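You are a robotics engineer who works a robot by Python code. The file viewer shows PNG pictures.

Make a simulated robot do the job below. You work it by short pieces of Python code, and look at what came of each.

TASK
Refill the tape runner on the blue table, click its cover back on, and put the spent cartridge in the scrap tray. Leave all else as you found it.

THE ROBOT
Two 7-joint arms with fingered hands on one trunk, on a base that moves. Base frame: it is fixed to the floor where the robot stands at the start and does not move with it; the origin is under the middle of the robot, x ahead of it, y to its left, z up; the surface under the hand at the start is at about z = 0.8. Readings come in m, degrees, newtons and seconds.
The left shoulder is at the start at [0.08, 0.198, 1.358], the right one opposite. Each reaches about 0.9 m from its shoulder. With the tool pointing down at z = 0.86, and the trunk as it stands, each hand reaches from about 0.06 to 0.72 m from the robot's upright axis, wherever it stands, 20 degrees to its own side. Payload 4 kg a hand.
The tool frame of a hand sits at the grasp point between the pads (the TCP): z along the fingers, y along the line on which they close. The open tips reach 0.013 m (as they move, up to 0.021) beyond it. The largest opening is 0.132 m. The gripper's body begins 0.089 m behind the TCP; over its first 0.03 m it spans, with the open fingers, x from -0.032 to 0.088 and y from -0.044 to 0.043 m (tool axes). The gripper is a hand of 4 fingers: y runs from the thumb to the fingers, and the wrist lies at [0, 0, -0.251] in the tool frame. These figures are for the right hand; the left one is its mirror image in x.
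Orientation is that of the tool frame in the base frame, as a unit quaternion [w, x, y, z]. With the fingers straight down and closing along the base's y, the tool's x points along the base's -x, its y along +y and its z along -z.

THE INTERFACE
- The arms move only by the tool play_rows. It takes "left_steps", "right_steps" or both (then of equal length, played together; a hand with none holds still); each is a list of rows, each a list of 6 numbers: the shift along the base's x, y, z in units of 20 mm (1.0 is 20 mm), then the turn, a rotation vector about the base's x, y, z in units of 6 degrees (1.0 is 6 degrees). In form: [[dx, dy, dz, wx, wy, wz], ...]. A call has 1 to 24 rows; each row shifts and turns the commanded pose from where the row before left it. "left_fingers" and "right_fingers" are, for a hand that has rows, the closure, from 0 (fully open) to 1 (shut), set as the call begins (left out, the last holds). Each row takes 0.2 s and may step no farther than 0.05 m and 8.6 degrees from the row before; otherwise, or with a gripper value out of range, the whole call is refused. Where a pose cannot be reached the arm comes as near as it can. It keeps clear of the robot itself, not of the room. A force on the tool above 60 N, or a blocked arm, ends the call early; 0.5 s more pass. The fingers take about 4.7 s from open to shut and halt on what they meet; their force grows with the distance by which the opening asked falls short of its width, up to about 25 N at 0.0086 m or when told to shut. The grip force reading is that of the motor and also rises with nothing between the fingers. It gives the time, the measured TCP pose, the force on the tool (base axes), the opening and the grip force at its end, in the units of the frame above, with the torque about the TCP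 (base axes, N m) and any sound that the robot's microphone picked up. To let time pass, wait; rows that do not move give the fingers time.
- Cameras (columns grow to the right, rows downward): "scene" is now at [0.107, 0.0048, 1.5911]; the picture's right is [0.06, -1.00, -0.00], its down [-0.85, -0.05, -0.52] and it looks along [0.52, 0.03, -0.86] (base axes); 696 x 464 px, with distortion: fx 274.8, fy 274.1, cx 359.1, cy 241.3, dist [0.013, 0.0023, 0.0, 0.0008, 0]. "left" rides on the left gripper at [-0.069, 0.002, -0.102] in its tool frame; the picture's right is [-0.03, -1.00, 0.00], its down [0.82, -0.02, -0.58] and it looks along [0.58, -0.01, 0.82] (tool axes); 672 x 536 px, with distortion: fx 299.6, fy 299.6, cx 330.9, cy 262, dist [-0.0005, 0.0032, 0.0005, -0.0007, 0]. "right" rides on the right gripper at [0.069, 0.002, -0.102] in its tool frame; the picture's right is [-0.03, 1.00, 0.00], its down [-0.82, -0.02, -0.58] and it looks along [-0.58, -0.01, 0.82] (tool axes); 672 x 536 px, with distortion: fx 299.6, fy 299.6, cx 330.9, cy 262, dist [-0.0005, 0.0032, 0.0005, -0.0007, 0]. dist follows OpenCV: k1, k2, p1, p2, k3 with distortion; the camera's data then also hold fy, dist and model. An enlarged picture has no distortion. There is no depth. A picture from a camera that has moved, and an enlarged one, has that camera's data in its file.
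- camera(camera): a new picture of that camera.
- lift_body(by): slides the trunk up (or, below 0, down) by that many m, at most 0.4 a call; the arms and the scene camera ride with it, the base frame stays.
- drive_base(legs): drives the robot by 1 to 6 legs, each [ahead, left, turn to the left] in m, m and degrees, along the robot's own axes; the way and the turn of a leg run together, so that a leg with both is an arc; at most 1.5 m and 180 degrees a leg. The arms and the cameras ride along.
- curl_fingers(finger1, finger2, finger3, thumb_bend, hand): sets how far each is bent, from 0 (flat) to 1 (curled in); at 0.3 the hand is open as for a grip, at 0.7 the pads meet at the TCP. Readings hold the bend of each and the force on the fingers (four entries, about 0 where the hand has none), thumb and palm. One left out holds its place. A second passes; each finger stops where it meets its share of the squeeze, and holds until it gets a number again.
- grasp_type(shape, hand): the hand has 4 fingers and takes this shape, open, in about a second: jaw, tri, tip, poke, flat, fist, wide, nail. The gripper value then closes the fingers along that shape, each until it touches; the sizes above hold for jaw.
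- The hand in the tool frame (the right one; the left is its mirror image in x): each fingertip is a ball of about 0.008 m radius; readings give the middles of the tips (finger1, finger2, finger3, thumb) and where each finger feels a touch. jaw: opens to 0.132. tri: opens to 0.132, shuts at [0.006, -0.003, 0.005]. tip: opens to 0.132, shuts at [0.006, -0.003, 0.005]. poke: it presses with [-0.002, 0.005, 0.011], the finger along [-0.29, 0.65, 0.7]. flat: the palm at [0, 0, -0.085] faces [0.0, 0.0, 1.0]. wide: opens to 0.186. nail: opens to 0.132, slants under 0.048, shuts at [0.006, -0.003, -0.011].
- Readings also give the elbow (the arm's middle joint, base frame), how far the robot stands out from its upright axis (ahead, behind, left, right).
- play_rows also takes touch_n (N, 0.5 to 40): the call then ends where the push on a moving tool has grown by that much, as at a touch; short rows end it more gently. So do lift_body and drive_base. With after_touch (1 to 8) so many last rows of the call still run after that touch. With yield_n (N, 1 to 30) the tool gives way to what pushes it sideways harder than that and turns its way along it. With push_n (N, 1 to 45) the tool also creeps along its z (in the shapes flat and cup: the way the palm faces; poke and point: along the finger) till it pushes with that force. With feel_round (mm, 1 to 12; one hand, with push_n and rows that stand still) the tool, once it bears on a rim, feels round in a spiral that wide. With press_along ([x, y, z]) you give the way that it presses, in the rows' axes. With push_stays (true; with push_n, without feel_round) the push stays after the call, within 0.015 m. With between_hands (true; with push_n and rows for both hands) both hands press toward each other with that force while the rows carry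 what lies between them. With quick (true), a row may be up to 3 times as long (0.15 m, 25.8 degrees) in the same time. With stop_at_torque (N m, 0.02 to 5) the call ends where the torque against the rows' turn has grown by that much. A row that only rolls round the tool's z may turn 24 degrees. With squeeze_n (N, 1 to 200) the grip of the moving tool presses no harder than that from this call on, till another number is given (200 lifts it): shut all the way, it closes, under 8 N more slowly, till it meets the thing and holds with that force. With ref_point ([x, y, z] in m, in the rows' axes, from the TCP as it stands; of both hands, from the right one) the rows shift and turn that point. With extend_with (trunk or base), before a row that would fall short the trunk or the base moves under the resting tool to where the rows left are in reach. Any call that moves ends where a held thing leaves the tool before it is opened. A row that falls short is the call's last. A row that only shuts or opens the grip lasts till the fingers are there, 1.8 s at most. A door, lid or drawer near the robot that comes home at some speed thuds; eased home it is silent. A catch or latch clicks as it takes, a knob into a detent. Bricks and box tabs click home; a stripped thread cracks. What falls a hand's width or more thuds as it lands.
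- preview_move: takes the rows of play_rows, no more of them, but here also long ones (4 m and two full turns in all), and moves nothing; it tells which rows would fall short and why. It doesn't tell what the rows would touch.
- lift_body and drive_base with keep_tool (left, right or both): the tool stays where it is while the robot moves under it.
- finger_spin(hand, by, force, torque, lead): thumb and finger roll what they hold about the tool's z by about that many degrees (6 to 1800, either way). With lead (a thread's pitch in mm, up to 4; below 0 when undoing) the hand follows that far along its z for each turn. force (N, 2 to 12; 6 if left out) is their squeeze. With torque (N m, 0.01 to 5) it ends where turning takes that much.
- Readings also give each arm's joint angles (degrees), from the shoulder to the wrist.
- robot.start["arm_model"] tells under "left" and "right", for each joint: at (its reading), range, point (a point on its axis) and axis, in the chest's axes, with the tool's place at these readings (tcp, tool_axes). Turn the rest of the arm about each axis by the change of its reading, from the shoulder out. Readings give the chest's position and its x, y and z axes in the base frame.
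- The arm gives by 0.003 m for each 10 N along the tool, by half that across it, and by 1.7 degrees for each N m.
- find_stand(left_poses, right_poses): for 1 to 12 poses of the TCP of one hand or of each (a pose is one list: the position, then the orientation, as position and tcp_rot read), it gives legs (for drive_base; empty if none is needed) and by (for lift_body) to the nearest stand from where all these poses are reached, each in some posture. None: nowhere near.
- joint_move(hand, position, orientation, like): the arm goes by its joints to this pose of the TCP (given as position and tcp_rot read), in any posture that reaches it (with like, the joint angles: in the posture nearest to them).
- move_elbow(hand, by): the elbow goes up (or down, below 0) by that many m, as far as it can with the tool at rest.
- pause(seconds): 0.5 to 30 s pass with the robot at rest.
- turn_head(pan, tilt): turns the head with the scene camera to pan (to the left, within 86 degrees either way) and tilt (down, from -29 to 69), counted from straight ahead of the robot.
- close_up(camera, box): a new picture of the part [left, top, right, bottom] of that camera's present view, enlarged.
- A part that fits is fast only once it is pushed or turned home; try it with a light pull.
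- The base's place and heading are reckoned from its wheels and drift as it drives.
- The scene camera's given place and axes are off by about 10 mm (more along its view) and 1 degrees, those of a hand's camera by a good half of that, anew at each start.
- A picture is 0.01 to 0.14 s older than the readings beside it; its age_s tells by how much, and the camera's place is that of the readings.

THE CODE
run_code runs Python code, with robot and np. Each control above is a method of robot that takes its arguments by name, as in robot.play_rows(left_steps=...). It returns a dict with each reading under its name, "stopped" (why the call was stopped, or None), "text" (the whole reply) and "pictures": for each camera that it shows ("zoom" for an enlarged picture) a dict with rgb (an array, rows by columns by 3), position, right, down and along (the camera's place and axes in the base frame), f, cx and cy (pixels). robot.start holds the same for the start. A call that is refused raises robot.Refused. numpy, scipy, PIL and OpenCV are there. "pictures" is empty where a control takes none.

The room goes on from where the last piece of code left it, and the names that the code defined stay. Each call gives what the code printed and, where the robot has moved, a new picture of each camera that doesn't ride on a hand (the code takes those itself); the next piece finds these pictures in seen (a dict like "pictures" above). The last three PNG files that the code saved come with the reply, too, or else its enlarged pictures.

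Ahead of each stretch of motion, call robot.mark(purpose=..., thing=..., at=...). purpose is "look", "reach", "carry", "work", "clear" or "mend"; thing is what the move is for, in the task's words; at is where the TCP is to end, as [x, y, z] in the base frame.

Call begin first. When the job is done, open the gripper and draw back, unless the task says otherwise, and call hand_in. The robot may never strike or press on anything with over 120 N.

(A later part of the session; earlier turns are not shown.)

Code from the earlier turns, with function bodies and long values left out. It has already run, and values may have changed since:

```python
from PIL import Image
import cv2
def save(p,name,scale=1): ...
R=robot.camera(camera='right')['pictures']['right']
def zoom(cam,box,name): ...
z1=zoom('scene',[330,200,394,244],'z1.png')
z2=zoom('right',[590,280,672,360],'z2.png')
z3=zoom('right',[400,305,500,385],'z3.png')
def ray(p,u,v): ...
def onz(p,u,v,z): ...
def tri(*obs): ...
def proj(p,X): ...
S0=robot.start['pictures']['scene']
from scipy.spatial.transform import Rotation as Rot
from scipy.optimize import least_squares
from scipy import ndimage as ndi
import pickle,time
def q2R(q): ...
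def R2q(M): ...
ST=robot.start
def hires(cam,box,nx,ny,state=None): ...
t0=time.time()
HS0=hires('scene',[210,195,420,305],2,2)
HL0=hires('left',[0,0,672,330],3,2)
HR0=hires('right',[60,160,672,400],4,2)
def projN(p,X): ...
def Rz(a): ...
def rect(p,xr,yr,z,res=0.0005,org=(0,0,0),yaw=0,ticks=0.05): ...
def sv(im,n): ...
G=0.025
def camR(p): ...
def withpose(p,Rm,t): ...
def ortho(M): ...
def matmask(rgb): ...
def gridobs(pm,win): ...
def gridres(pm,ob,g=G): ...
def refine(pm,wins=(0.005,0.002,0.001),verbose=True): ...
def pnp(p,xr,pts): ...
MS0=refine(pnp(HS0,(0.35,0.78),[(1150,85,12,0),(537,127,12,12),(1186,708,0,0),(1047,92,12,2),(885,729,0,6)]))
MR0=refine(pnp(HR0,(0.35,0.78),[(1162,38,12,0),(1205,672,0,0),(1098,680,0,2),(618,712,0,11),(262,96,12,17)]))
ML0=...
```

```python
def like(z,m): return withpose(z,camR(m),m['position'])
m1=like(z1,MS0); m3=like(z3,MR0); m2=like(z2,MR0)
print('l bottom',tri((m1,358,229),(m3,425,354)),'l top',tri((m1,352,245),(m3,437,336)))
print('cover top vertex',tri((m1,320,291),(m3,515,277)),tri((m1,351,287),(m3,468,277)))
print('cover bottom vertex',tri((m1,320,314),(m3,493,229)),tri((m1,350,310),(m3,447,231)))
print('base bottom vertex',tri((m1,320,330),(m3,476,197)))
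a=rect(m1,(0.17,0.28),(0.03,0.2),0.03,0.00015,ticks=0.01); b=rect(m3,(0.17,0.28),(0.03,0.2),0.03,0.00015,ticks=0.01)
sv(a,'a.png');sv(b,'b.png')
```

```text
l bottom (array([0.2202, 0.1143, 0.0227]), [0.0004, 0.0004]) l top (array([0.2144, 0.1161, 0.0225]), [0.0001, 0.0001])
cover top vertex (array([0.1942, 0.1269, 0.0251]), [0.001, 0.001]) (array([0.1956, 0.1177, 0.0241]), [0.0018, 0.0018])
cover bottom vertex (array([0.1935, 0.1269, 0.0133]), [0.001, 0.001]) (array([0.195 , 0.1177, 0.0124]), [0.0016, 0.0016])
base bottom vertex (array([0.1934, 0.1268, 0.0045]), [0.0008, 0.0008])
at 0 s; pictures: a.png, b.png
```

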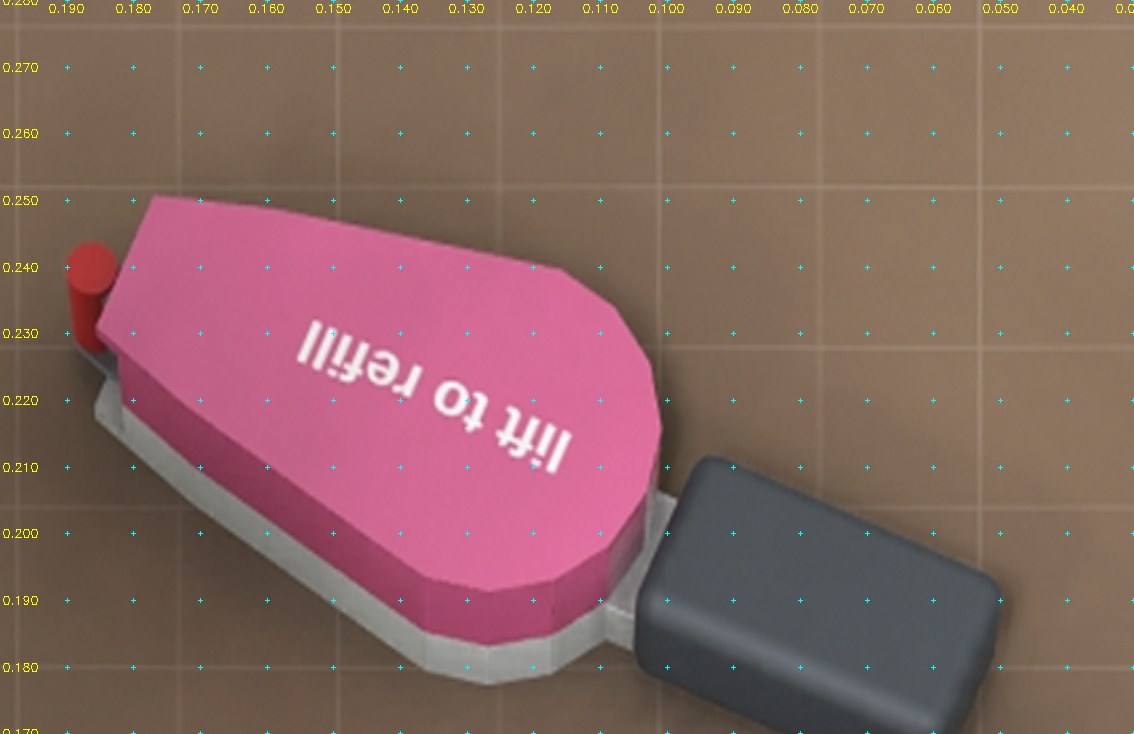

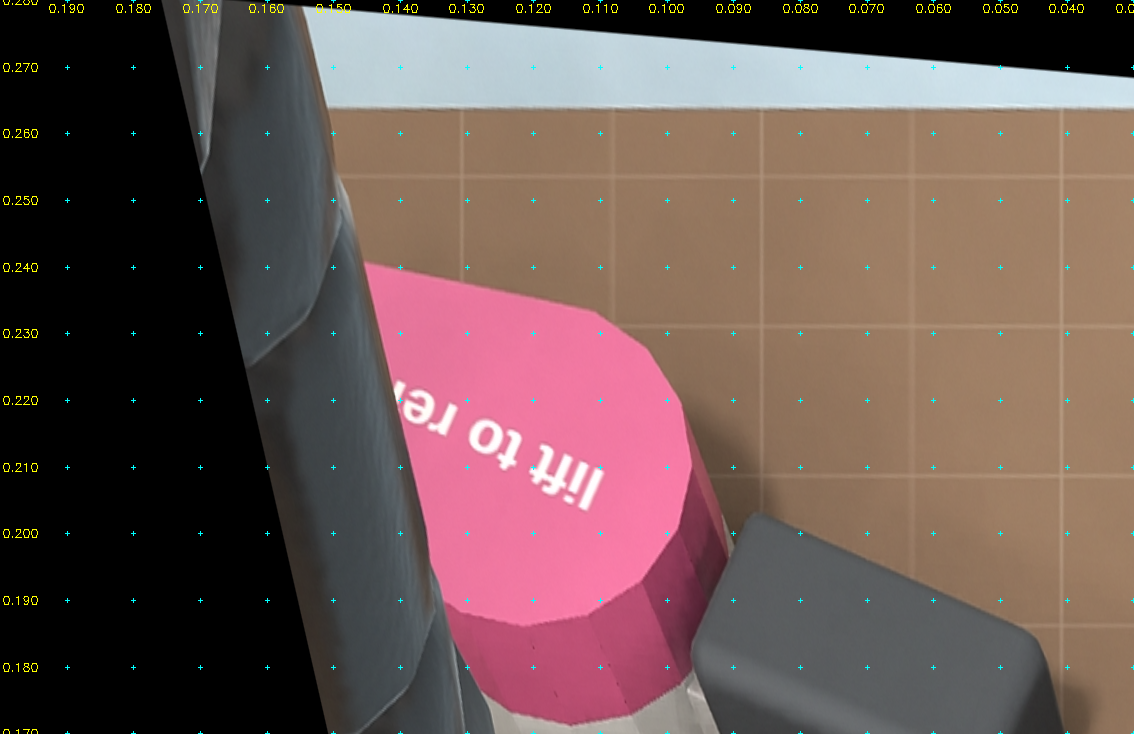

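```python
RD=np.diag([-1.,1,-1])
def ori(yaw,tilt=0):
    # tilt>0: wrist leans toward the tool's +x side
    return Rz(yaw)@RD@Rot.from_euler('y',-tilt,degrees=True).as_matrix()
print(ori(70.5,15))
def pose(p,Rm): return [float(v) for v in list(p)+list(R2q(Rm))]
Lp=[pose([0.655,0.045,0.84],ori(70.5)),pose([0.655,0.045,0.92],ori(70.5)),pose([0.61,0.27,0.84],ori(90)),pose([0.58,0.42,0.84],ori(0)),pose([0.51,-0.03,0.85],ori(90,-15))]
Rp=[pose([0.63,-0.02,0.84],ori(70.5,15))]
print(robot.find_stand(left_poses=Lp,right_poses=Rp)['text'])
def row(p0,R0,p1,R1): return [float(v) for v in np.r_[(np.array(p1)-p0)/0.02,Rot.from_matrix(R1@R0.T).as_rotvec(degrees=True)/6]]
def cur(h): return np.array(ST[h+'_position']),q2R(ST[h+'_tcp_rot'])
def prev(Ls,Rs):
    kw={}
    for h,ws in (('left',Ls),('right',Rs)):
        if ws:
            c=cur(h); rows=[]
            for w in ws: rows.append(row(*c,*w)); c=(np.array(w[0]),w[1])
            kw[h+'_steps']=rows
    return robot.preview_move(**kw)['text']
for dx in (0,0.1):
  for th in (5,10,15,20):
    d=np.array([dx,0,0])
    rr=(np.array([0.632,-0.019,0.84])-d,ori(70.5,th))
    print(dx,th,prev([(np.array([0.655,0.045,0.92])-d,ori(70.5)),(np.array([0.655,0.045,0.845])-d,ori(70.5)),(np.array([0.655,0.045,0.92])-d,ori(70.5)),(np.array([0.51,-0.03,0.90])-d,ori(90,-15)),(np.array([0.51,-0.03,0.85])-d,ori(90,-15))],
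      [(rr[0]+[0,0,0.06],rr[1]),rr,rr,rr,rr]))
a=rect(m1,(0.17,0.28),(0.03,0.2),0.021,0.00015,ticks=0.01); b=rect(m3,(0.17,0.28),(0.03,0.2),0.021,0.00015,ticks=0.01)
sv((a//2+b//2),'a.png')
a=rect(m1,(0.165,0.24),(0.03,0.13),0.015,0.00015,ticks=0.01); b=rect(m3,(0.165,0.24),(0.03,0.13),0.015,0.00015,ticks=0.01)
sv(np.hstack([a,b]),'b.png')
print([onz(R,u,v,0.02) for u,v in [(225,100),(635,15),(58,133)]])
```

```text
[[-0.3224 -0.9426  0.0864]
 [-0.9105  0.3338  0.244 ]
 [-0.2588  0.     -0.9659]]
legs: [[0.15, 0.0, 0.0]]
by: 0.0
0 5 left hand would fall short: row 1, 2, 4, 5 (row 1: the arm would meet the other arm; short by 0.022 m and 5.0 degrees; another posture of the arm reaches the last pose; with extend_with the robot looks for a place from which the rows are in reach)
right hand would fall short: row 1 (row 1: the arm would meet the other arm; short by 0.013 m and 3.0 degrees; another posture of the arm reaches the last pose; with extend_with the robot looks for a place from which the rows are in reach)
left fingertips at the last pose, as now bent (base frame): [[0.435, -0.014, 0.841], [0.435, -0.049, 0.851], [0.583, -0.049, 0.851], [0.583, -0.014, 0.841]]
right fingertips at the last pose, as now bent (base frame): [[0.556, -0.011, 0.834], [0.568, 0.023, 0.837], [0.707, -0.026, 0.837], [0.695, -0.06, 0.834]]
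0 10 every row is in reach
left fingertips at the last pose, as now bent (base frame): [[0.435, -0.014, 0.841], [0.435, -0.049, 0.851], [0.583, -0.049, 0.851], [0.583, -0.014, 0.841]]
right fingertips at the last pose, as now bent (base frame): [[0.556, -0.01, 0.833], [0.568, 0.023, 0.839], [0.707, -0.026, 0.839], [0.695, -0.059, 0.832]]
0 15 every row is in reach
left fingertips at the last pose, as now bent (base frame): [[0.435, -0.014, 0.841], [0.435, -0.049, 0.851], [0.583, -0.049, 0.851], [0.583, -0.014, 0.841]]
right fingertips at the last pose, as now bent (base frame): [[0.556, -0.009, 0.831], [0.568, 0.023, 0.841], [0.707, -0.026, 0.84], [0.696, -0.059, 0.831]]
0 20 right hand would fall short: row 2, 3, 4, 5 (row 2: joint 5 at its end (1 is at the shoulder); short by 0.029 m and 0.0 degrees; another posture of the arm reaches the last pose; with extend_with the robot looks for a place from which the rows are in reach)
left fingertips at the last pose, as now bent (base frame): [[0.435, -0.014, 0.841], [0.435, -0.049, 0.851], [0.583, -0.049, 0.851], [0.583, -0.014, 0.841]]
right fingertips at the last pose, as now bent (base frame): [[0.556, -0.008, 0.83], [0.568, 0.023, 0.842], [0.707, -0.026, 0.842], [0.696, -0.058, 0.83]]
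0.1 5 left hand would fall short: row 3, 4, 5 (row 3: the arm would meet the other arm; short by 0.074 m and 0.0 degrees; another posture of the arm reaches the last pose; with extend_with the robot looks for a place from which the rows are in reach)
right hand would fall short: row 1, 2, 3 (row 1: the arm would meet the other arm; short by 0.01 m and 3.0 degrees; another posture of the arm reaches the last pose; with extend_with the robot looks for a place from which the rows are in reach)
left fingertips at the last pose, as now bent (base frame): [[0.335, -0.014, 0.841], [0.335, -0.049, 0.851], [0.483, -0.049, 0.851], [0.483, -0.014, 0.841]]
right fingertips at the last pose, as now bent (base frame): [[0.456, -0.011, 0.834], [0.468, 0.023, 0.837], [0.607, -0.026, 0.837], [0.595, -0.06, 0.834]]
0.1 10 every row is in reach
left fingertips at the last pose, as now bent (base frame): [[0.335, -0.014, 0.841], [0.335, -0.049, 0.851], [0.483, -0.049, 0.851], [0.483, -0.014, 0.841]]
right fingertips at the last pose, as now bent (base frame): [[0.456, -0.01, 0.833], [0.468, 0.023, 0.839], [0.607, -0.026, 0.839], [0.595, -0.059, 0.832]]
0.1 15 every row is in reach
left fingertips at the last pose, as now bent (base frame): [[0.335, -0.014, 0.841], [0.335, -0.049, 0.851], [0.483, -0.049, 0.851], [0.483, -0.014, 0.841]]
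right fingertips at the last pose, as now bent (base frame): [[0.456, -0.009, 0.831], [0.468, 0.023, 0.841], [0.607, -0.026, 0.84], [0.596, -0.059, 0.831]]
0.1 20 every row is in reach
left fingertips at the last pose, as now bent (base frame): [[0.335, -0.014, 0.841], [0.335, -0.049, 0.851], [0.483, -0.049, 0.851], [0.483, -0.014, 0.841]]
right fingertips at the last pose, as now bent (base frame): [[0.456, -0.008, 0.83], [0.468, 0.023, 0.842], [0.607, -0.026, 0.842], [0.596, -0.058, 0.83]]
[array([ 0.4044, -0.5092,  0.02  ]), array([0.2251, 0.6973, 0.02  ]), array([ 0.4903, -1.1013,  0.02  ])]
at 0 s; pictures: scene, a.png, b.png
```

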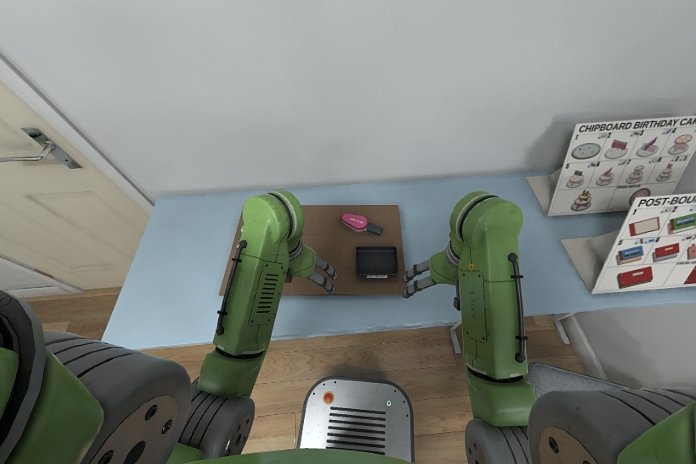

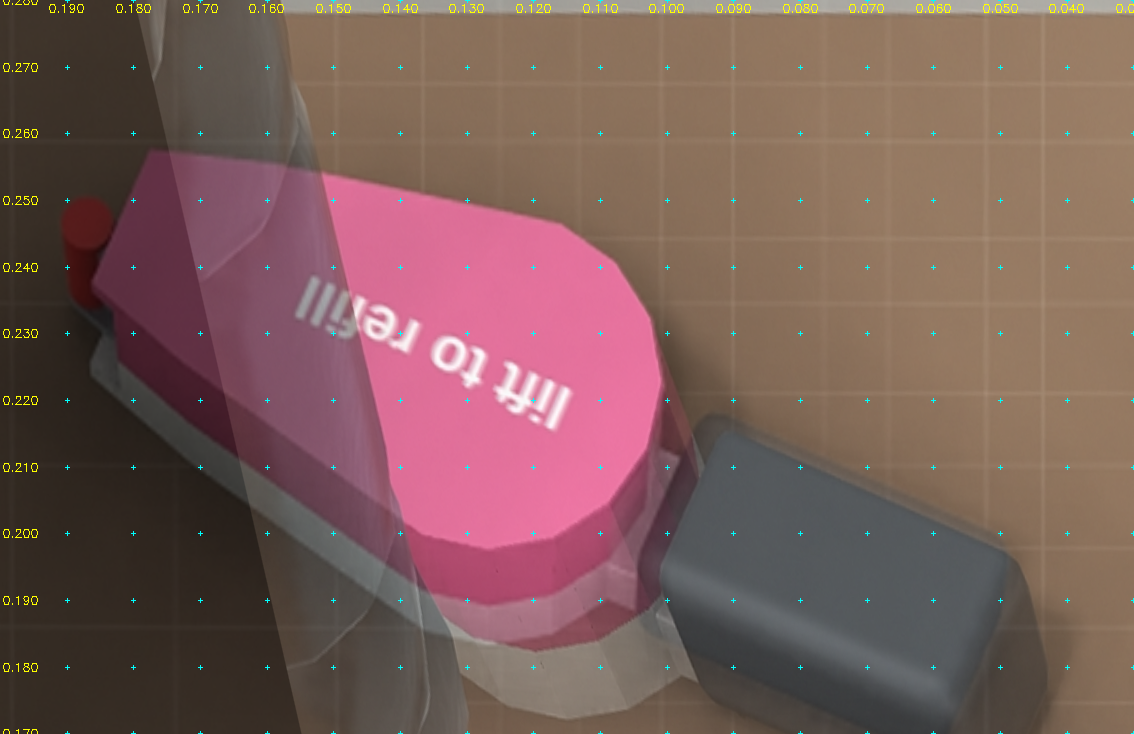

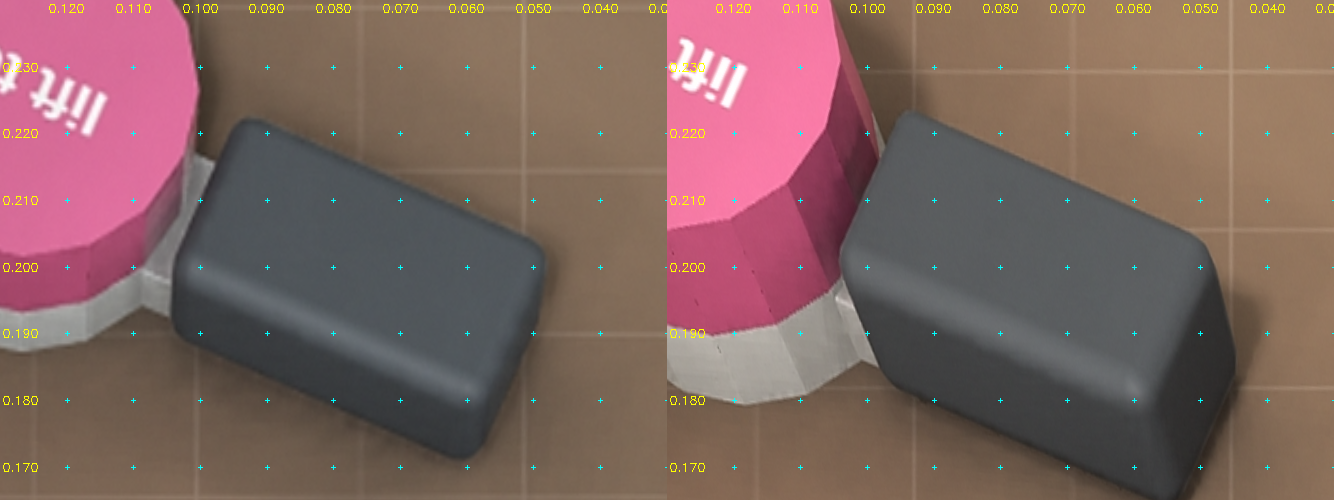

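```python
def show(r,hs=('left','right')):
    global ST; ST=r
    print('t',r['t'],'stopped',r['stopped'])
    for h in hs:
        Rm=q2R(r[h+'_tcp_rot']); e=Rot.from_matrix(Rm@RD.T).as_euler('ZYX',degrees=True)
        print(h,np.array(r[h+'_position']),'ypr',e.round(1),'F',r[h+'_contact_force'],'T',r[h+'_torque'],'gap',r[h+'_finger_gap'],'gf',r[h+'_grasp_force'],'ff',r[h+'_finger forces'],'bend',r[h+'_bend'])
        print('  tips',(np.array(r[h+'_fingertips'])*1000).round(1).tolist())
    ex={k:v for k,v in r.items() if k not in robot.start and k!='pictures'}
    if ex: print(ex)
robot.mark(purpose='reach',thing='tape runner',at=[0.477,0.152,0.983])
r=robot.drive_base(legs=[[0.12,0,0]]); show(r); print(r['robot x, y, heading'],r['chest position'])
HS1=hires('scene',[200,215,430,350],2,2)
HL1=hires('left',[0,0,672,330],3,2)
HR1=hires('right',[336,60,672,400],2,2)
save(HS1,'a.png',0.8);save(HL1,'b.png',0.5);save(HR1,'c.png',0.7)
```

```text
t 1.9 stopped None
left [0.4804 0.1524 0.9819] ypr [0.  0.2 0. ] F [-0.4, 0.5, -0.1] T [0.0, 0.03, -0.05] gap 0.1319 gf 0.0 ff [0.0, 0.0, 0.1, 0.0, 0.0, 0.1] bend [0.3, 0.3, 0.3, 0.3]
  tips [[-17.9, 74.5, 5.1], [18.3, 73.5, 5.1], [17.9, -73.5, 4.7], [-17.8, -74.3, 4.5]]
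right [ 0.4747 -0.1676  1.0125] ypr [0.1 0.2 0. ] F [0.7, 0.4, 0.3] T [0.0, 0.01, 0.03] gap 0.1321 gf 0.1 ff [0.0, 0.0, 0.0, 0.0, 0.0, 0.0] bend [0.3, 0.3, 0.3, 0.3]
  tips [[17.6, 74.0, 5.3], [-17.7, 74.2, 5.0], [-17.4, -74.0, 5.0], [17.4, -74.0, 4.9]]
[0.12, -0.0041, 0.2] [0.1249, 0.0004, 1.3582]
at 2 s; pictures: scene, a.png, b.png, c.png
```

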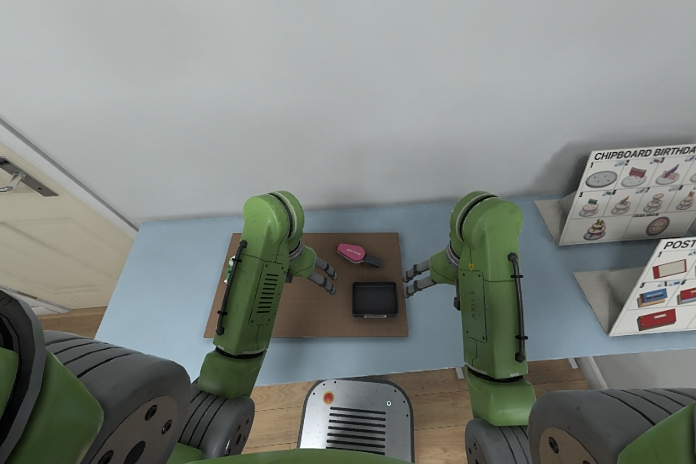

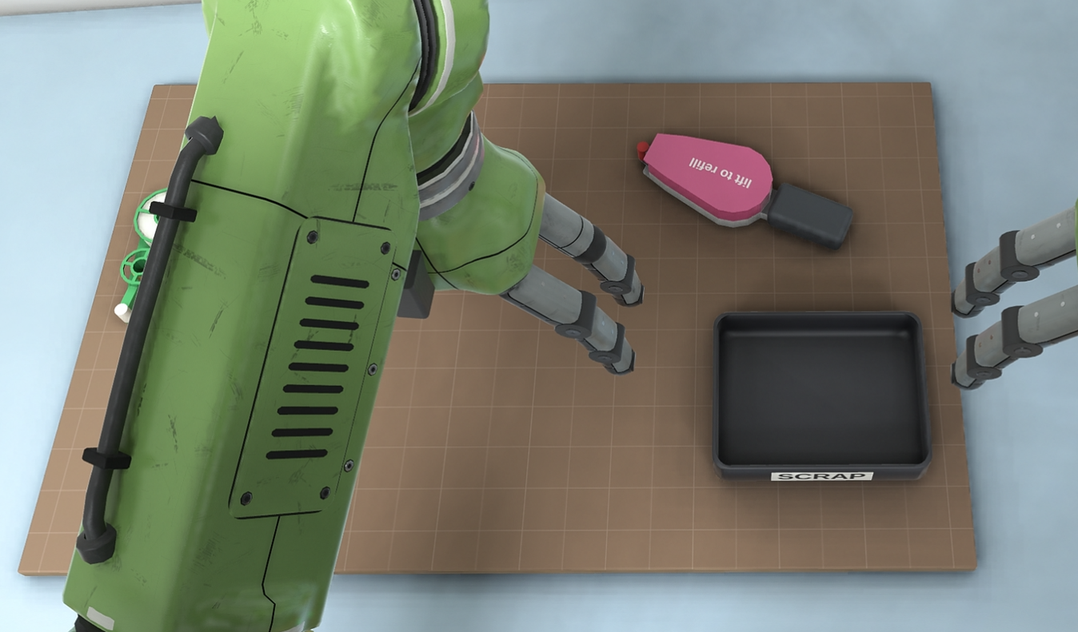

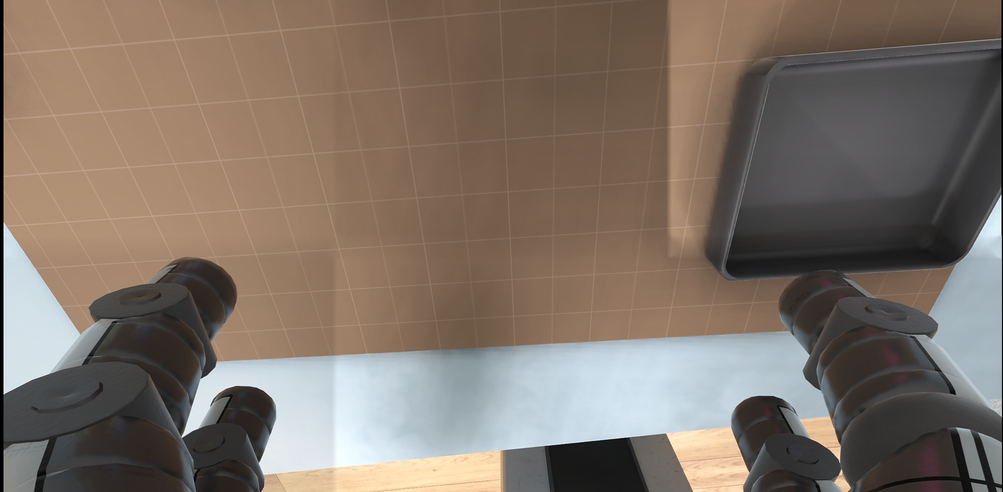

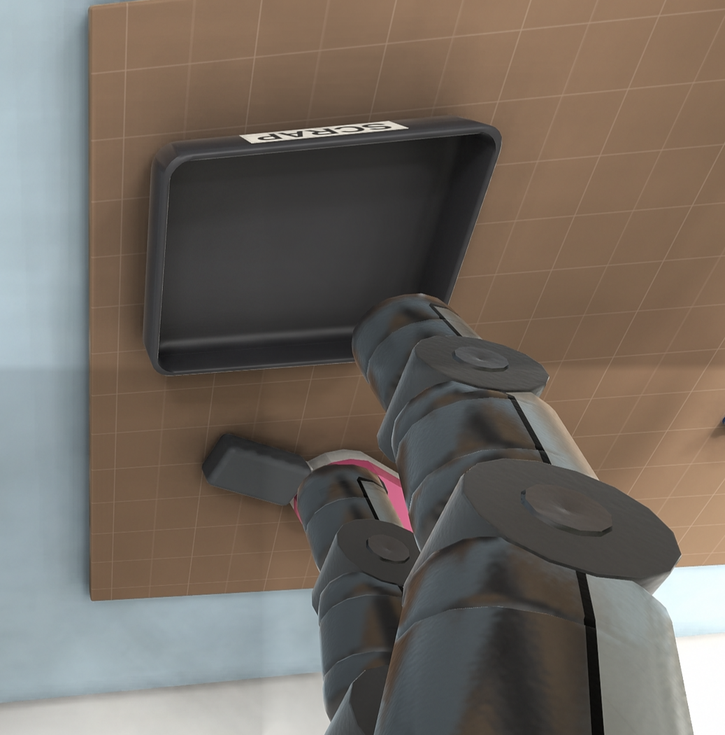

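```python
def carry(pnew,pold,mold):
    Rm=ortho(camR(pold))@camR(mold).T; t=pold['position']-Rm@mold['position']*1.018
    return withpose(pnew,Rm.T@ortho(camR(pnew)),Rm.T@(pnew['position']-t)/1.018)
MS1=refine(carry(HS1,HS0,MS0),(0.009,0.004,0.002,0.001)); ML1=refine(carry(HL1,HL0,ML0),(0.009,0.004,0.002,0.001)); MR1=refine(carry(HR1,HR0,MR0),(0.009,0.004,0.002,0.001))
NOM={h:(p['tR'].T@ortho(camR(p)),p['tR'].T@(p['position']-p['tp'])) for h,p in (('left',HL0),('right',HR0))}
VIEWS=[ML1,MR1]
def unpack(x):
    c=dict(s=x[0],o=x[1:4],R=Rot.from_rotvec(x[4:7]).as_matrix())
    for k,h in enumerate(('left','right')):
        e=x[7+6*k:13+6*k]; c[h]=(Rot.from_rotvec(e[:3]).as_matrix()@NOM[h][0],NOM[h][1]+e[3:])
    return c
def predict(p,c=None):
    c=c or CAL; Rh,th=c[p['cam']]
    return withpose(p,c['R'].T@p['tR']@Rh,c['R'].T@(p['tp']+p['tR']@th-c['o'])/c['s'])
def calib(verbose=True):
    global CAL
    def f(x):
        c=unpack(x); r=[[(x[0]-1.018)/0.01],x[4:6]/0.002,x[7:10]/0.01,x[10:13]/0.005,x[13:16]/0.01,x[16:19]/0.005]
        for m in VIEWS:
            q=predict(m,c); r+=[(q['position']-m['position'])/0.0005,Rot.from_matrix(camR(q)@camR(m).T).as_rotvec()/0.002]
        return np.concatenate(r)
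    s=least_squares(f,np.r_[1.018,0.438,-0.112,0.818,0,0,0.075,np.zeros(12)],x_scale=0.01); CAL=unpack(s.x)
    sd=np.sqrt(np.diag(np.linalg.inv(s.jac.T@s.jac)))
    if verbose: print('x',s.x,'\nsd',sd,'\n',s.fun[15:].reshape(-1,6).round(1))
calib()
def m2b(X): return CAL['o']+CAL['s']*(np.asarray(X)@CAL['R'].T)
def b2m(X): return (np.asarray(X)-CAL['o'])@CAL['R']/CAL['s']
def myaw(): return np.degrees(np.arctan2(CAL['R'][1,0],CAL['R'][0,0]))
RC=np.array([0.2228,0.1262,0]); RA=66.3
def run(s,t,z): return m2b(RC)+Rz(RA+myaw())@np.array([s,t,z])
CMD={h:(np.array(ST[h+'_position']),q2R(ST[h+'_tcp_rot'])) for h in ('left','right')}
from scipy.spatial.transform import Slerp
def path(start,ways,n=None,vmax=0.03,wmax=6.5,rnd=0.02):
    P=[np.array(start[0],float)]+[np.array(w[0],float) for w in ways]; Rs=[start[1]]+[w[1] for w in ways]
    d=[max(np.linalg.norm(P[i+1]-P[i])/vmax,np.degrees(Rot.from_matrix(Rs[i+1]@Rs[i].T).magnitude())/wmax,1e-3) for i in range(len(ways))]
    T=np.r_[0,np.cumsum(d)]; N=1000; tt=np.linspace(0,T[-1],N)
    pos=np.stack([np.interp(tt,T,[p[k] for p in P]) for k in range(3)],1); q=Slerp(T,Rot.from_matrix(Rs))(tt).as_quat()
    for i in range(1,N):
        if q[i]@q[i-1]<0: q[i]*=-1
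    A=np.c_[pos,q]; k=int(min(N/3,rnd/vmax/T[-1]*N))
    if k>0 and len(ways)>1: A=ndi.uniform_filter1d(np.pad(A,((k,k),(0,0)),mode='reflect',reflect_type='odd'),2*k+1,axis=0)[k:-k]
    n=n or int(min(24,np.ceil(T[-1])+2))
    w=np.ones(n)
    if n>=5: w[[0,-1]]=0.35; w[[1,-2]]=0.75
    elif n>=3: w[[0,-1]]=0.6
    u=np.r_[0,np.cumsum(w)]/w.sum()*T[-1]
    B=np.stack([np.interp(u,tt,A[:,k]) for k in range(7)],1)
    return [row(B[i,:3],Rot.from_quat(B[i,3:]).as_matrix(),B[i+1,:3],Rot.from_quat(B[i+1,3:]).as_matrix()) for i in range(n)]
def go(L=None,Rr=None,n=None,vmax=0.03,wmax=6.5,rnd=0.02,dry=False,**kw):
    ws={h:w for h,w in (('left',L),('right',Rr)) if w}
    if n is None: n=max(len(path(cur(h),w,None,vmax,wmax,rnd)) for h,w in ws.items())
    st={h+'_steps':path(cur(h),w,n,vmax,wmax,rnd) for h,w in ws.items()}
    t=robot.preview_move(**st)['text']
    if dry or not t.startswith('every row'): print(n,t); assert dry; return
    r=robot.play_rows(**st,**kw); show(r); return r
gv=lambda gap: float(1-gap/0.132)
YAW=RA+myaw()
pl=run(0.012,0,0.075); pr=run(-0.066,0,0.06)
print(pl,pr,YAW)
robot.mark(purpose='reach',thing='tape runner: handle (right hand) and cover (left hand)',at=pl.tolist())
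go(L=[(pl,ori(YAW))],Rr=[(pr,ori(YAW,13))],left_fingers=gv(0.075),right_fingers=gv(0.055))
HL2=hires('left',[60,0,612,440],3,2)
HR2=hires('right',[60,0,612,440],3,2)
HS2=hires('scene',[200,215,430,350],2,2)
save(HS2,'a.png',0.8);save(HL2,'b.png',0.7);save(HR2,'c.png',0.7)
```

```text
224 obs, med res mm 0.09665386629418779
190 obs, med res mm 0.07069144001202107
139 obs, med res mm 0.04759390275878295
x [ 1.0188  0.4378 -0.1126  0.8179  0.     -0.      0.077  -0.0054  0.0027
  0.0118  0.001  -0.0002  0.0005  0.0053 -0.0023 -0.0107 -0.001   0.0002
 -0.0005] 
sd [0.009  0.0037 0.0037 0.0043 0.0019 0.0019 0.0068 0.0027 0.0027 0.0068
 0.0038 0.0038 0.0036 0.0027 0.0027 0.0068 0.0038 0.0038 0.0036] 
 [[ 0.   0.   0.  -0.1 -0.   0.2]
 [-0.  -0.  -0.   0.1  0.  -0.2]]
[0.6582 0.0443 0.8929] [ 0.6324 -0.0293  0.8779] 70.71221955763417
t 6.2 stopped None
left [0.6559 0.0435 0.8929] ypr [70.9 -0.3  0.2] F [-0.4, -0.1, 0.7] T [0.02, -0.03, 0.03] gap 0.0737 gf 0.0 ff [0.0, 0.0, 0.0, 0.1, 0.0, 0.0] bend [0.47, 0.47, 0.47, 0.48]
  tips [[-17.7, 44.8, 4.1], [17.8, 44.8, 5.2], [17.8, -44.2, 5.7], [-17.4, -45.1, 5.6]]
right [ 0.6297 -0.0281  0.8776] ypr [ 70.6 -13.   -0.1] F [0.5, -0.7, 0.2] T [0.0, 0.02, -0.01] gap 0.0537 gf 0.0 ff [0.0, 0.1, 0.0, 0.0, 0.0, 0.0] bend [0.54, 0.54, 0.54, 0.54]
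  tips [[18.5, 35.3, 4.7], [-18.2, 35.8, 4.9], [-18.2, -35.2, 5.0], [18.0, -34.5, 4.5]]
{"left joints allow a turn about the tool's z of": [130.0, -230.0], "right joints allow a turn about the tool's z of": [180.0, -170.0]}
at 6 s; pictures: scene, a.png, b.png, c.png
```

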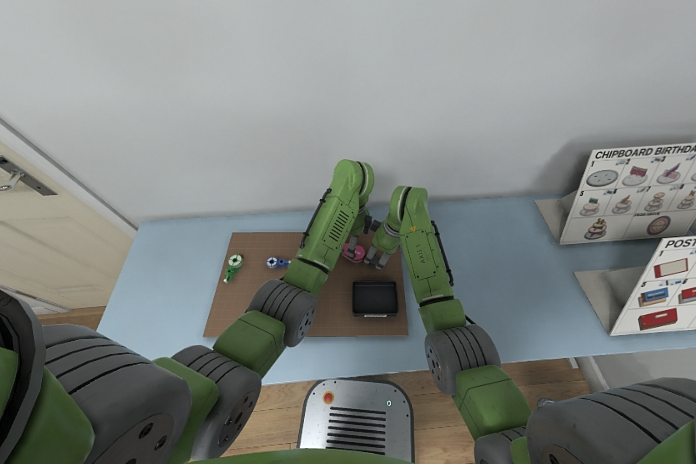

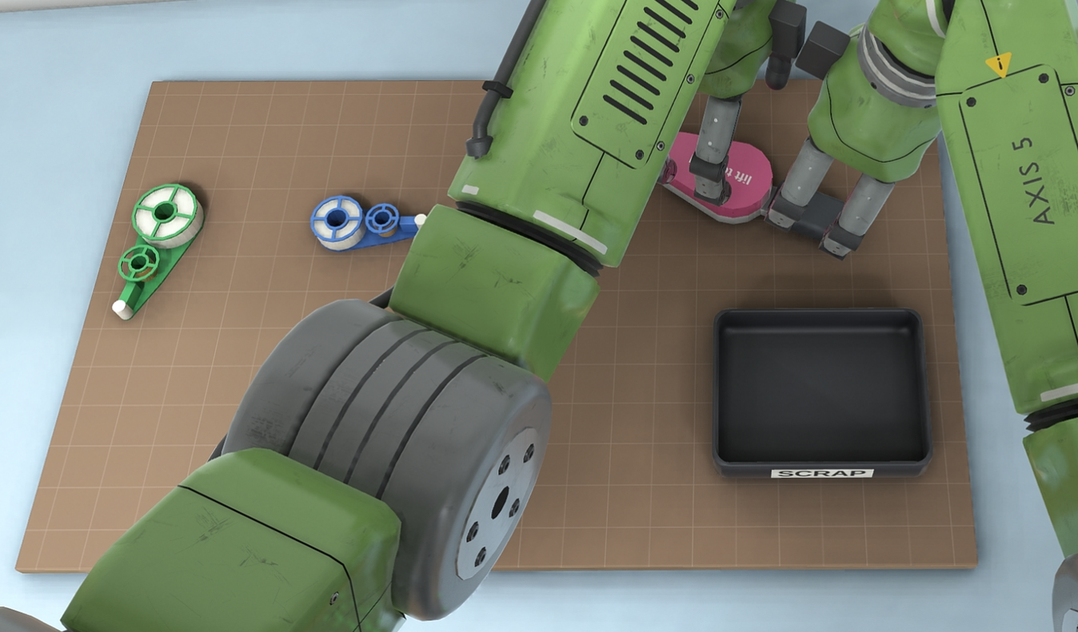

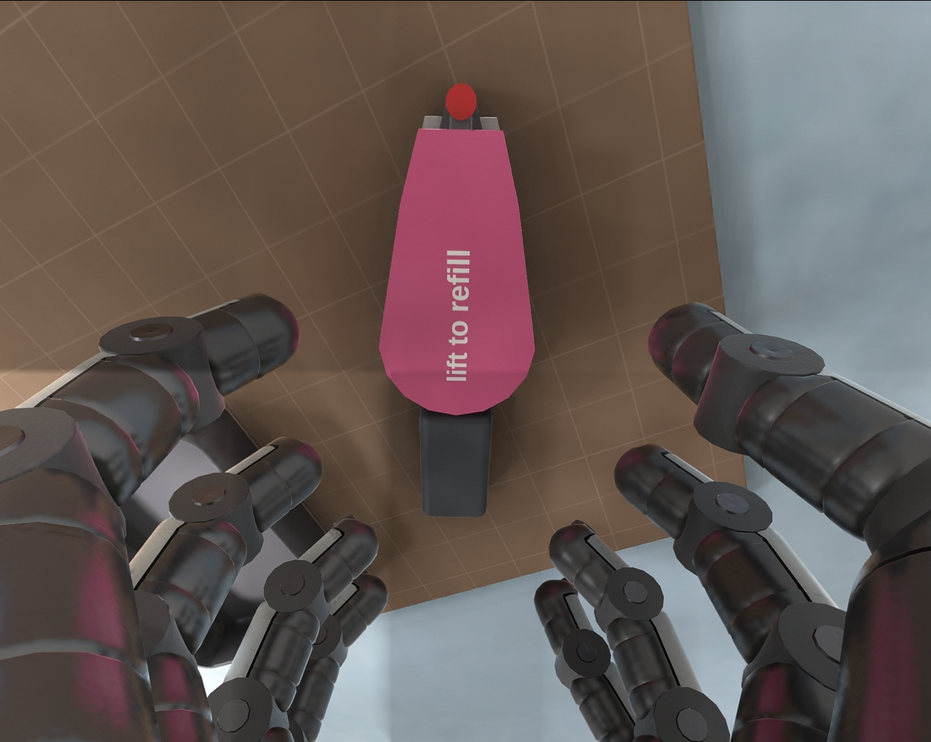

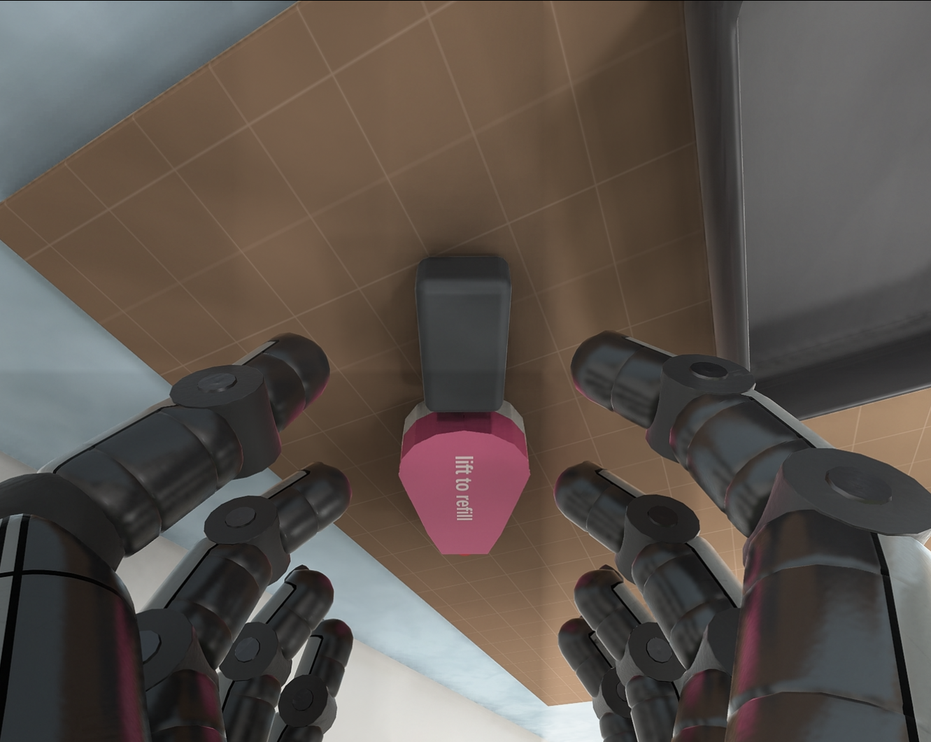

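```python
print(ST['chest position'],ST['robot x, y, heading'],ST['chest axes'])
for p in (HL1,HR1,HL2,HR2):
    Rh,th=NOM[p['cam']]; tR=ortho(camR(p))@Rh.T; tp=p['position']-tR@th
    print(p['cam'],tp-p['tp'],Rot.from_matrix(tR@p['tR'].T).as_rotvec(degrees=True))
ML2=refine(predict(HL2),(0.008,0.003,0.001)); MR2=refine(predict(HR2),(0.008,0.003,0.001)); MS2=refine(carry(HS2,HS1,MS1),(0.008,0.003,0.001))
VIEWS=[ML1,MR1,ML2,MR2]; calib()
zg=like(zoom('scene',[205,250,265,290],'z.png'),MS2); zb=like(zoom('scene',[250,243,310,283],'z.png'),MS2)
sv(np.hstack([rect(zg,(0.11,0.24),(0.45,0.54),0.018,0.00015,ticks=0.01),rect(zb,(0.13,0.26),(0.29,0.42),0.018,0.00015,ticks=0.01)]),'a.png')
def rrect(m,z,xr=(-0.09,0.085),yr=(-0.04,0.04),res=0.0002,ticks=0.01): return rect(m,xr,yr,z,res,org=RC,yaw=RA,ticks=ticks)
sv(np.hstack([rrect(ML2,0.021),rrect(MR2,0.021),rrect(ML2,0.016),rrect(MR2,0.016)]),'b.png')
def tipsoverlay(p):
    im=p['rgb'].copy(); Rh,th=CAL[p['cam']]; q=withpose(p,Rh,th)
    for t in p['tips']:
        d=t-th; d/=np.linalg.norm(d); a=np.cross(d,[0,1,0]); a/=np.linalg.norm(a); b=np.cross(d,a)
        an=np.linspace(0,6.283,40); cv2.polylines(im,[projN(q,t+0.008*(np.outer(np.cos(an),a)+np.outer(np.sin(an),b))).round().astype(np.int32)],True,(0,255,0),1)
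    return im
sv(np.vstack([tipsoverlay(HL2)[380:800],tipsoverlay(HR2)[400:820]]),'c.png')
```

```text
[0.123, 0.0003, 1.3548] [0.1197, -0.0041, 0.2] [[1.0, 0.0011, -0.0024], [-0.0011, 1.0, 0.0001], [0.0024, -0.0001, 1.0]]
left [ 0.     -0.0009 -0.0005] [ 0.0657 -0.1154  0.2001]
right [ 0.0005  0.0015 -0.0006] [-0.1468 -0.1622  0.033 ]
left [-0.0006  0.0005  0.0001] [ 0.0513 -0.0278  0.0705]
right [-0.0001  0.0004  0.0007] [ 0.1694 -0.1762  0.0512]
75 obs, med res mm 0.021963405448438555
112 obs, med res mm 0.04072166324576437
230 obs, med res mm 0.07723816230118669
x [ 1.0223  0.433  -0.1123  0.8166  0.     -0.0002  0.083  -0.0056  0.0026
  0.0067  0.0071  0.0017  0.0012  0.0052 -0.0027 -0.0179  0.0035  0.0001
 -0.0004] 
sd [0.0027 0.001  0.001  0.0032 0.0013 0.0012 0.0032 0.0017 0.0017 0.0034
 0.0005 0.0006 0.0033 0.0017 0.0017 0.0034 0.0011 0.0011 0.0032] 
 [[-0.1  0.  -0.7 -0.  -0.  -0.2]
 [ 0.2 -0.3  0.3  0.2 -0.1  0.4]
 [ 0.2  0.2  0.7 -0.  -0.1  0.3]
 [-0.2  0.1 -0.3 -0.1  0.2 -0.7]]
at 6 s; pictures: a.png, b.png, c.png
```

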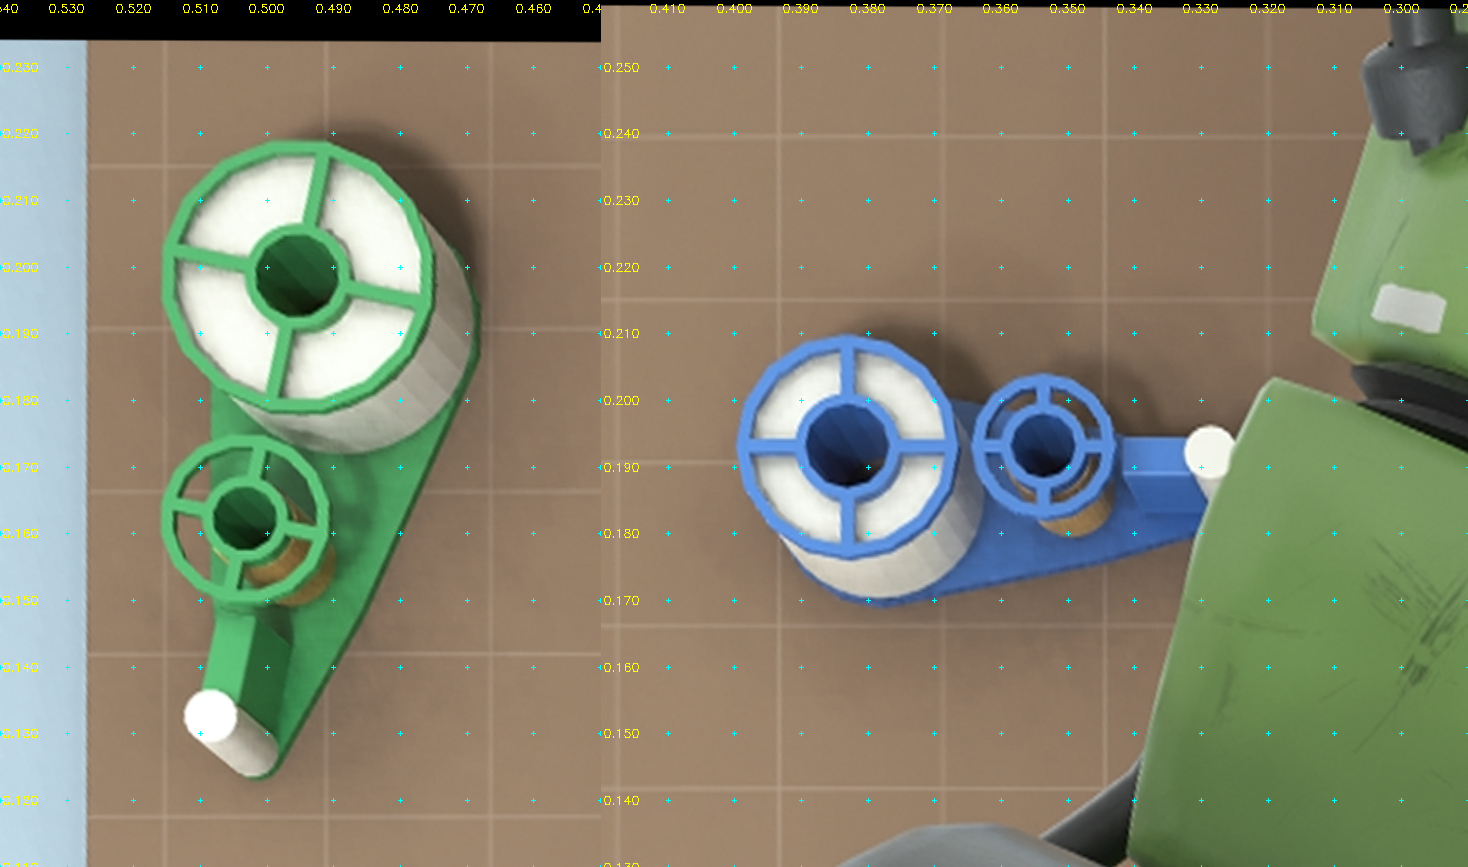

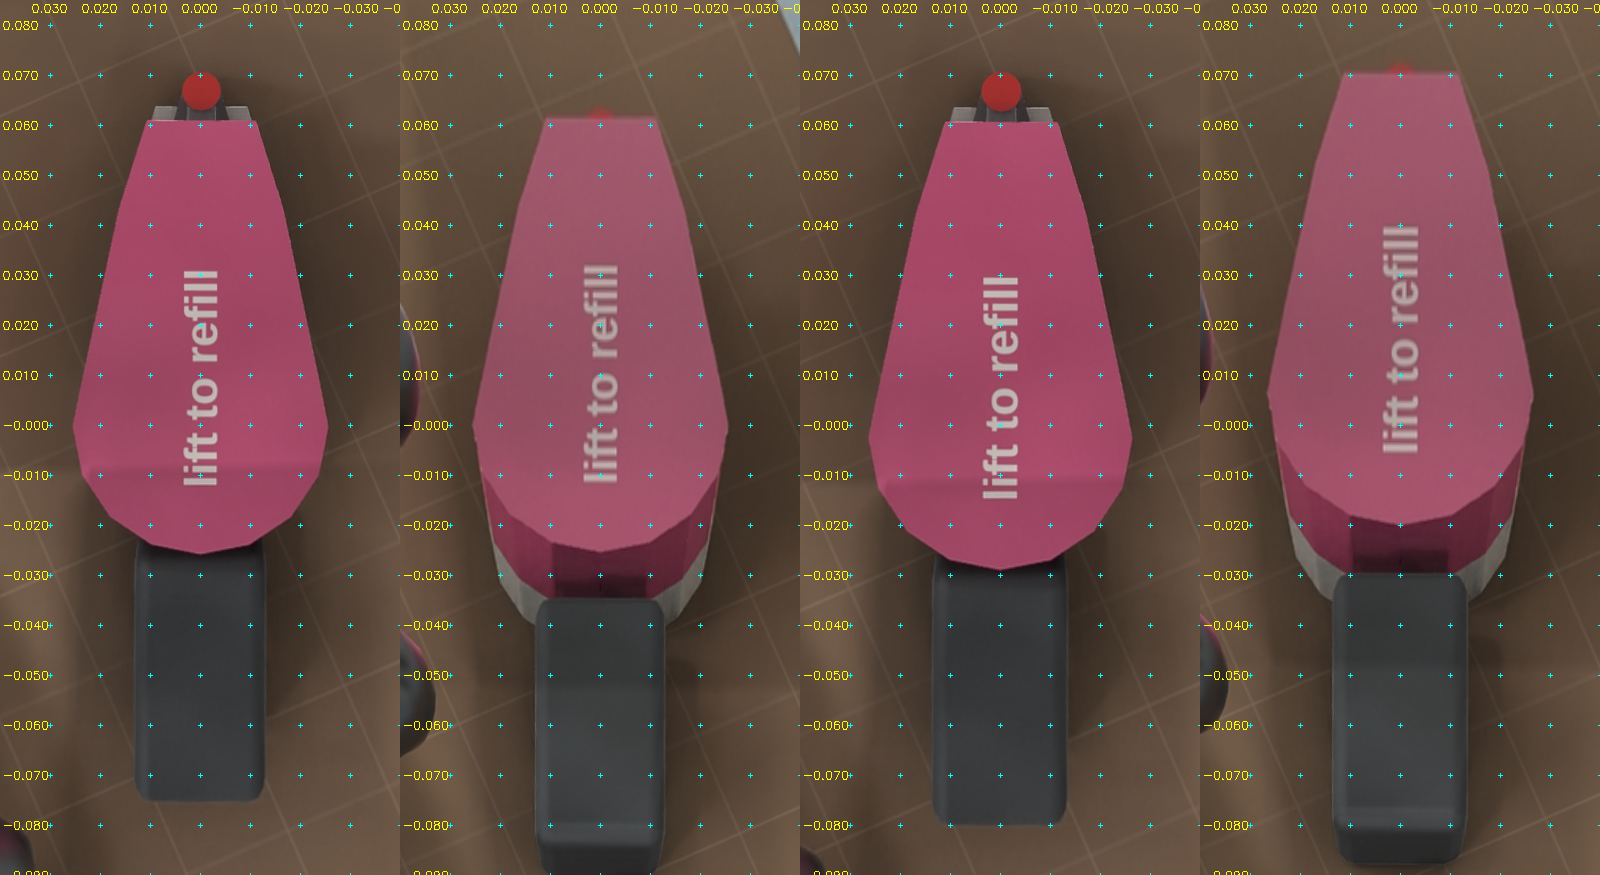

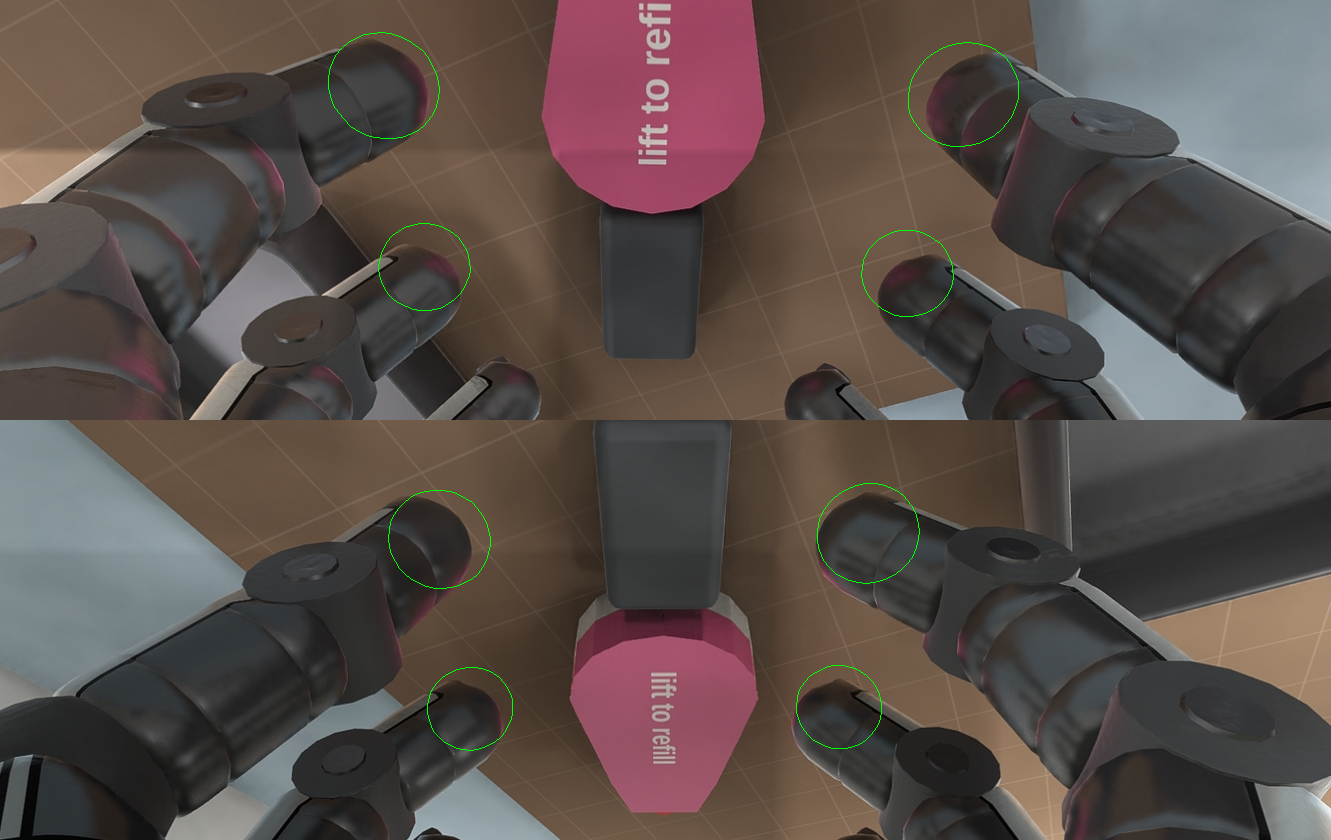

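```python
TIPOBS=[]
def addtips(p,obs):
    Rh,th=CAL[p['cam']]; q=withpose(p,Rh,th)
    T=p['tips'].copy(); T[:,0]=np.sign(T[:,0])*0.018; T[:,1]=np.sign(T[:,1])*abs(T[:,1]).mean(); T[:,2]=0.005
    uv=projN(q,T)
    for side,u,v in obs:
        k=np.argmin(np.linalg.norm(uv-[u-side*45,v+45],axis=1)); TIPOBS.append((p,T[k],side,u,v))
addtips(HL0,[(s,u/0.7,v/0.7) for s,u,v in [(1,332,360),(1,387,540),(-1,1090,377),(-1,1022,554)]])
addtips(HR0,[(s,u/0.7,v/0.7) for s,u,v in [(1,288,113),(1,371,348),(-1,1319,107),(-1,1241,345)]])
addtips(HL2,[(s,u,v+380) for s,u,v in [(1,428,41),(1,461,245),(-1,926,55),(-1,878,256)]])
addtips(HR2,[(s,u,v-20) for s,u,v in [(1,471,495),(1,502,681),(-1,817,492),(-1,792,680)]])
an=np.linspace(0,6.283,90)
def calib(verbose=True,extra=None):
    global CAL
    def f(x):
        c=unpack(x); r=[[(x[0]-1.018)/0.01],x[4:6]/0.002,x[7:10]/0.01,x[10:13]/0.005,x[13:16]/0.01,x[16:19]/0.005]
        for p,t,side,u,v in TIPOBS:
            Rh,th=c[p['cam']]; d=t-th; d/=np.linalg.norm(d); a=np.cross(d,[0,1,0]); a/=np.linalg.norm(a); b=np.cross(d,a)
            uv=projN(withpose(p,Rh,th),t+x[19]*(np.outer(np.cos(an),a)+np.outer(np.sin(an),b)))
            r.append([(side*(side*uv[:,0]).max()-u)/5,(uv[:,1].min()-v)/5])
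        for m in VIEWS:
            q=predict(m,c); r+=[(q['position']-m['position'])/0.0006,Rot.from_matrix(camR(q)@camR(m).T).as_rotvec()/0.002]
        return np.concatenate(r)
    s=least_squares(f,np.r_[1.018,0.438,-0.112,0.818,0,0,0.075,np.zeros(12),0.008],x_scale=0.01); CAL=unpack(s.x)
    sd=np.sqrt(np.diag(np.linalg.inv(s.jac.T@s.jac))); k=15+2*len(TIPOBS)
    if verbose: print('x',s.x,'\nsd',sd,'\n',s.fun[15:k].round(1),'\n',s.fun[k:].reshape(-1,6).round(1))
calib()
print(run(0,0,0),RA+myaw())
```

```text
x [ 1.0182  0.4336 -0.111   0.8111 -0.0002  0.      0.0843 -0.0055  0.0029
  0.0053  0.0072  0.0022  0.008   0.0052 -0.0029 -0.0193  0.0027  0.0011
  0.0059  0.0081] 
sd [0.0019 0.0005 0.0005 0.001  0.0012 0.0012 0.0018 0.0016 0.0016 0.002
 0.0003 0.0003 0.001  0.0016 0.0017 0.002  0.0003 0.0004 0.001  0.0004] 
 [ 0.3  0.6 -0.  -0.5 -0.4  0.8  0.2 -0.7  0.   1.1 -0.6 -1.1 -0.1  1.
  0.8 -1.3  0.9  0.2  0.7 -0.1 -0.8 -0.1 -0.6 -0.5  0.2  0.7 -0.2  0.1
 -0.3  0.8 -0.   0. ] 
 [[ 0.1  0.3 -0.7  0.1  0.  -0.2]
 [-0.  -1.   0.9  0.3 -0.3  0.4]
 [ 0.3 -0.9 -0.2 -0.  -0.2  0.4]
 [-0.3  1.6  0.1  0.  -0.1 -0.7]]
[0.6488 0.0361 0.811 ] 71.1325814562548
at 6 s; pictures: none, as the robot has not moved
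```

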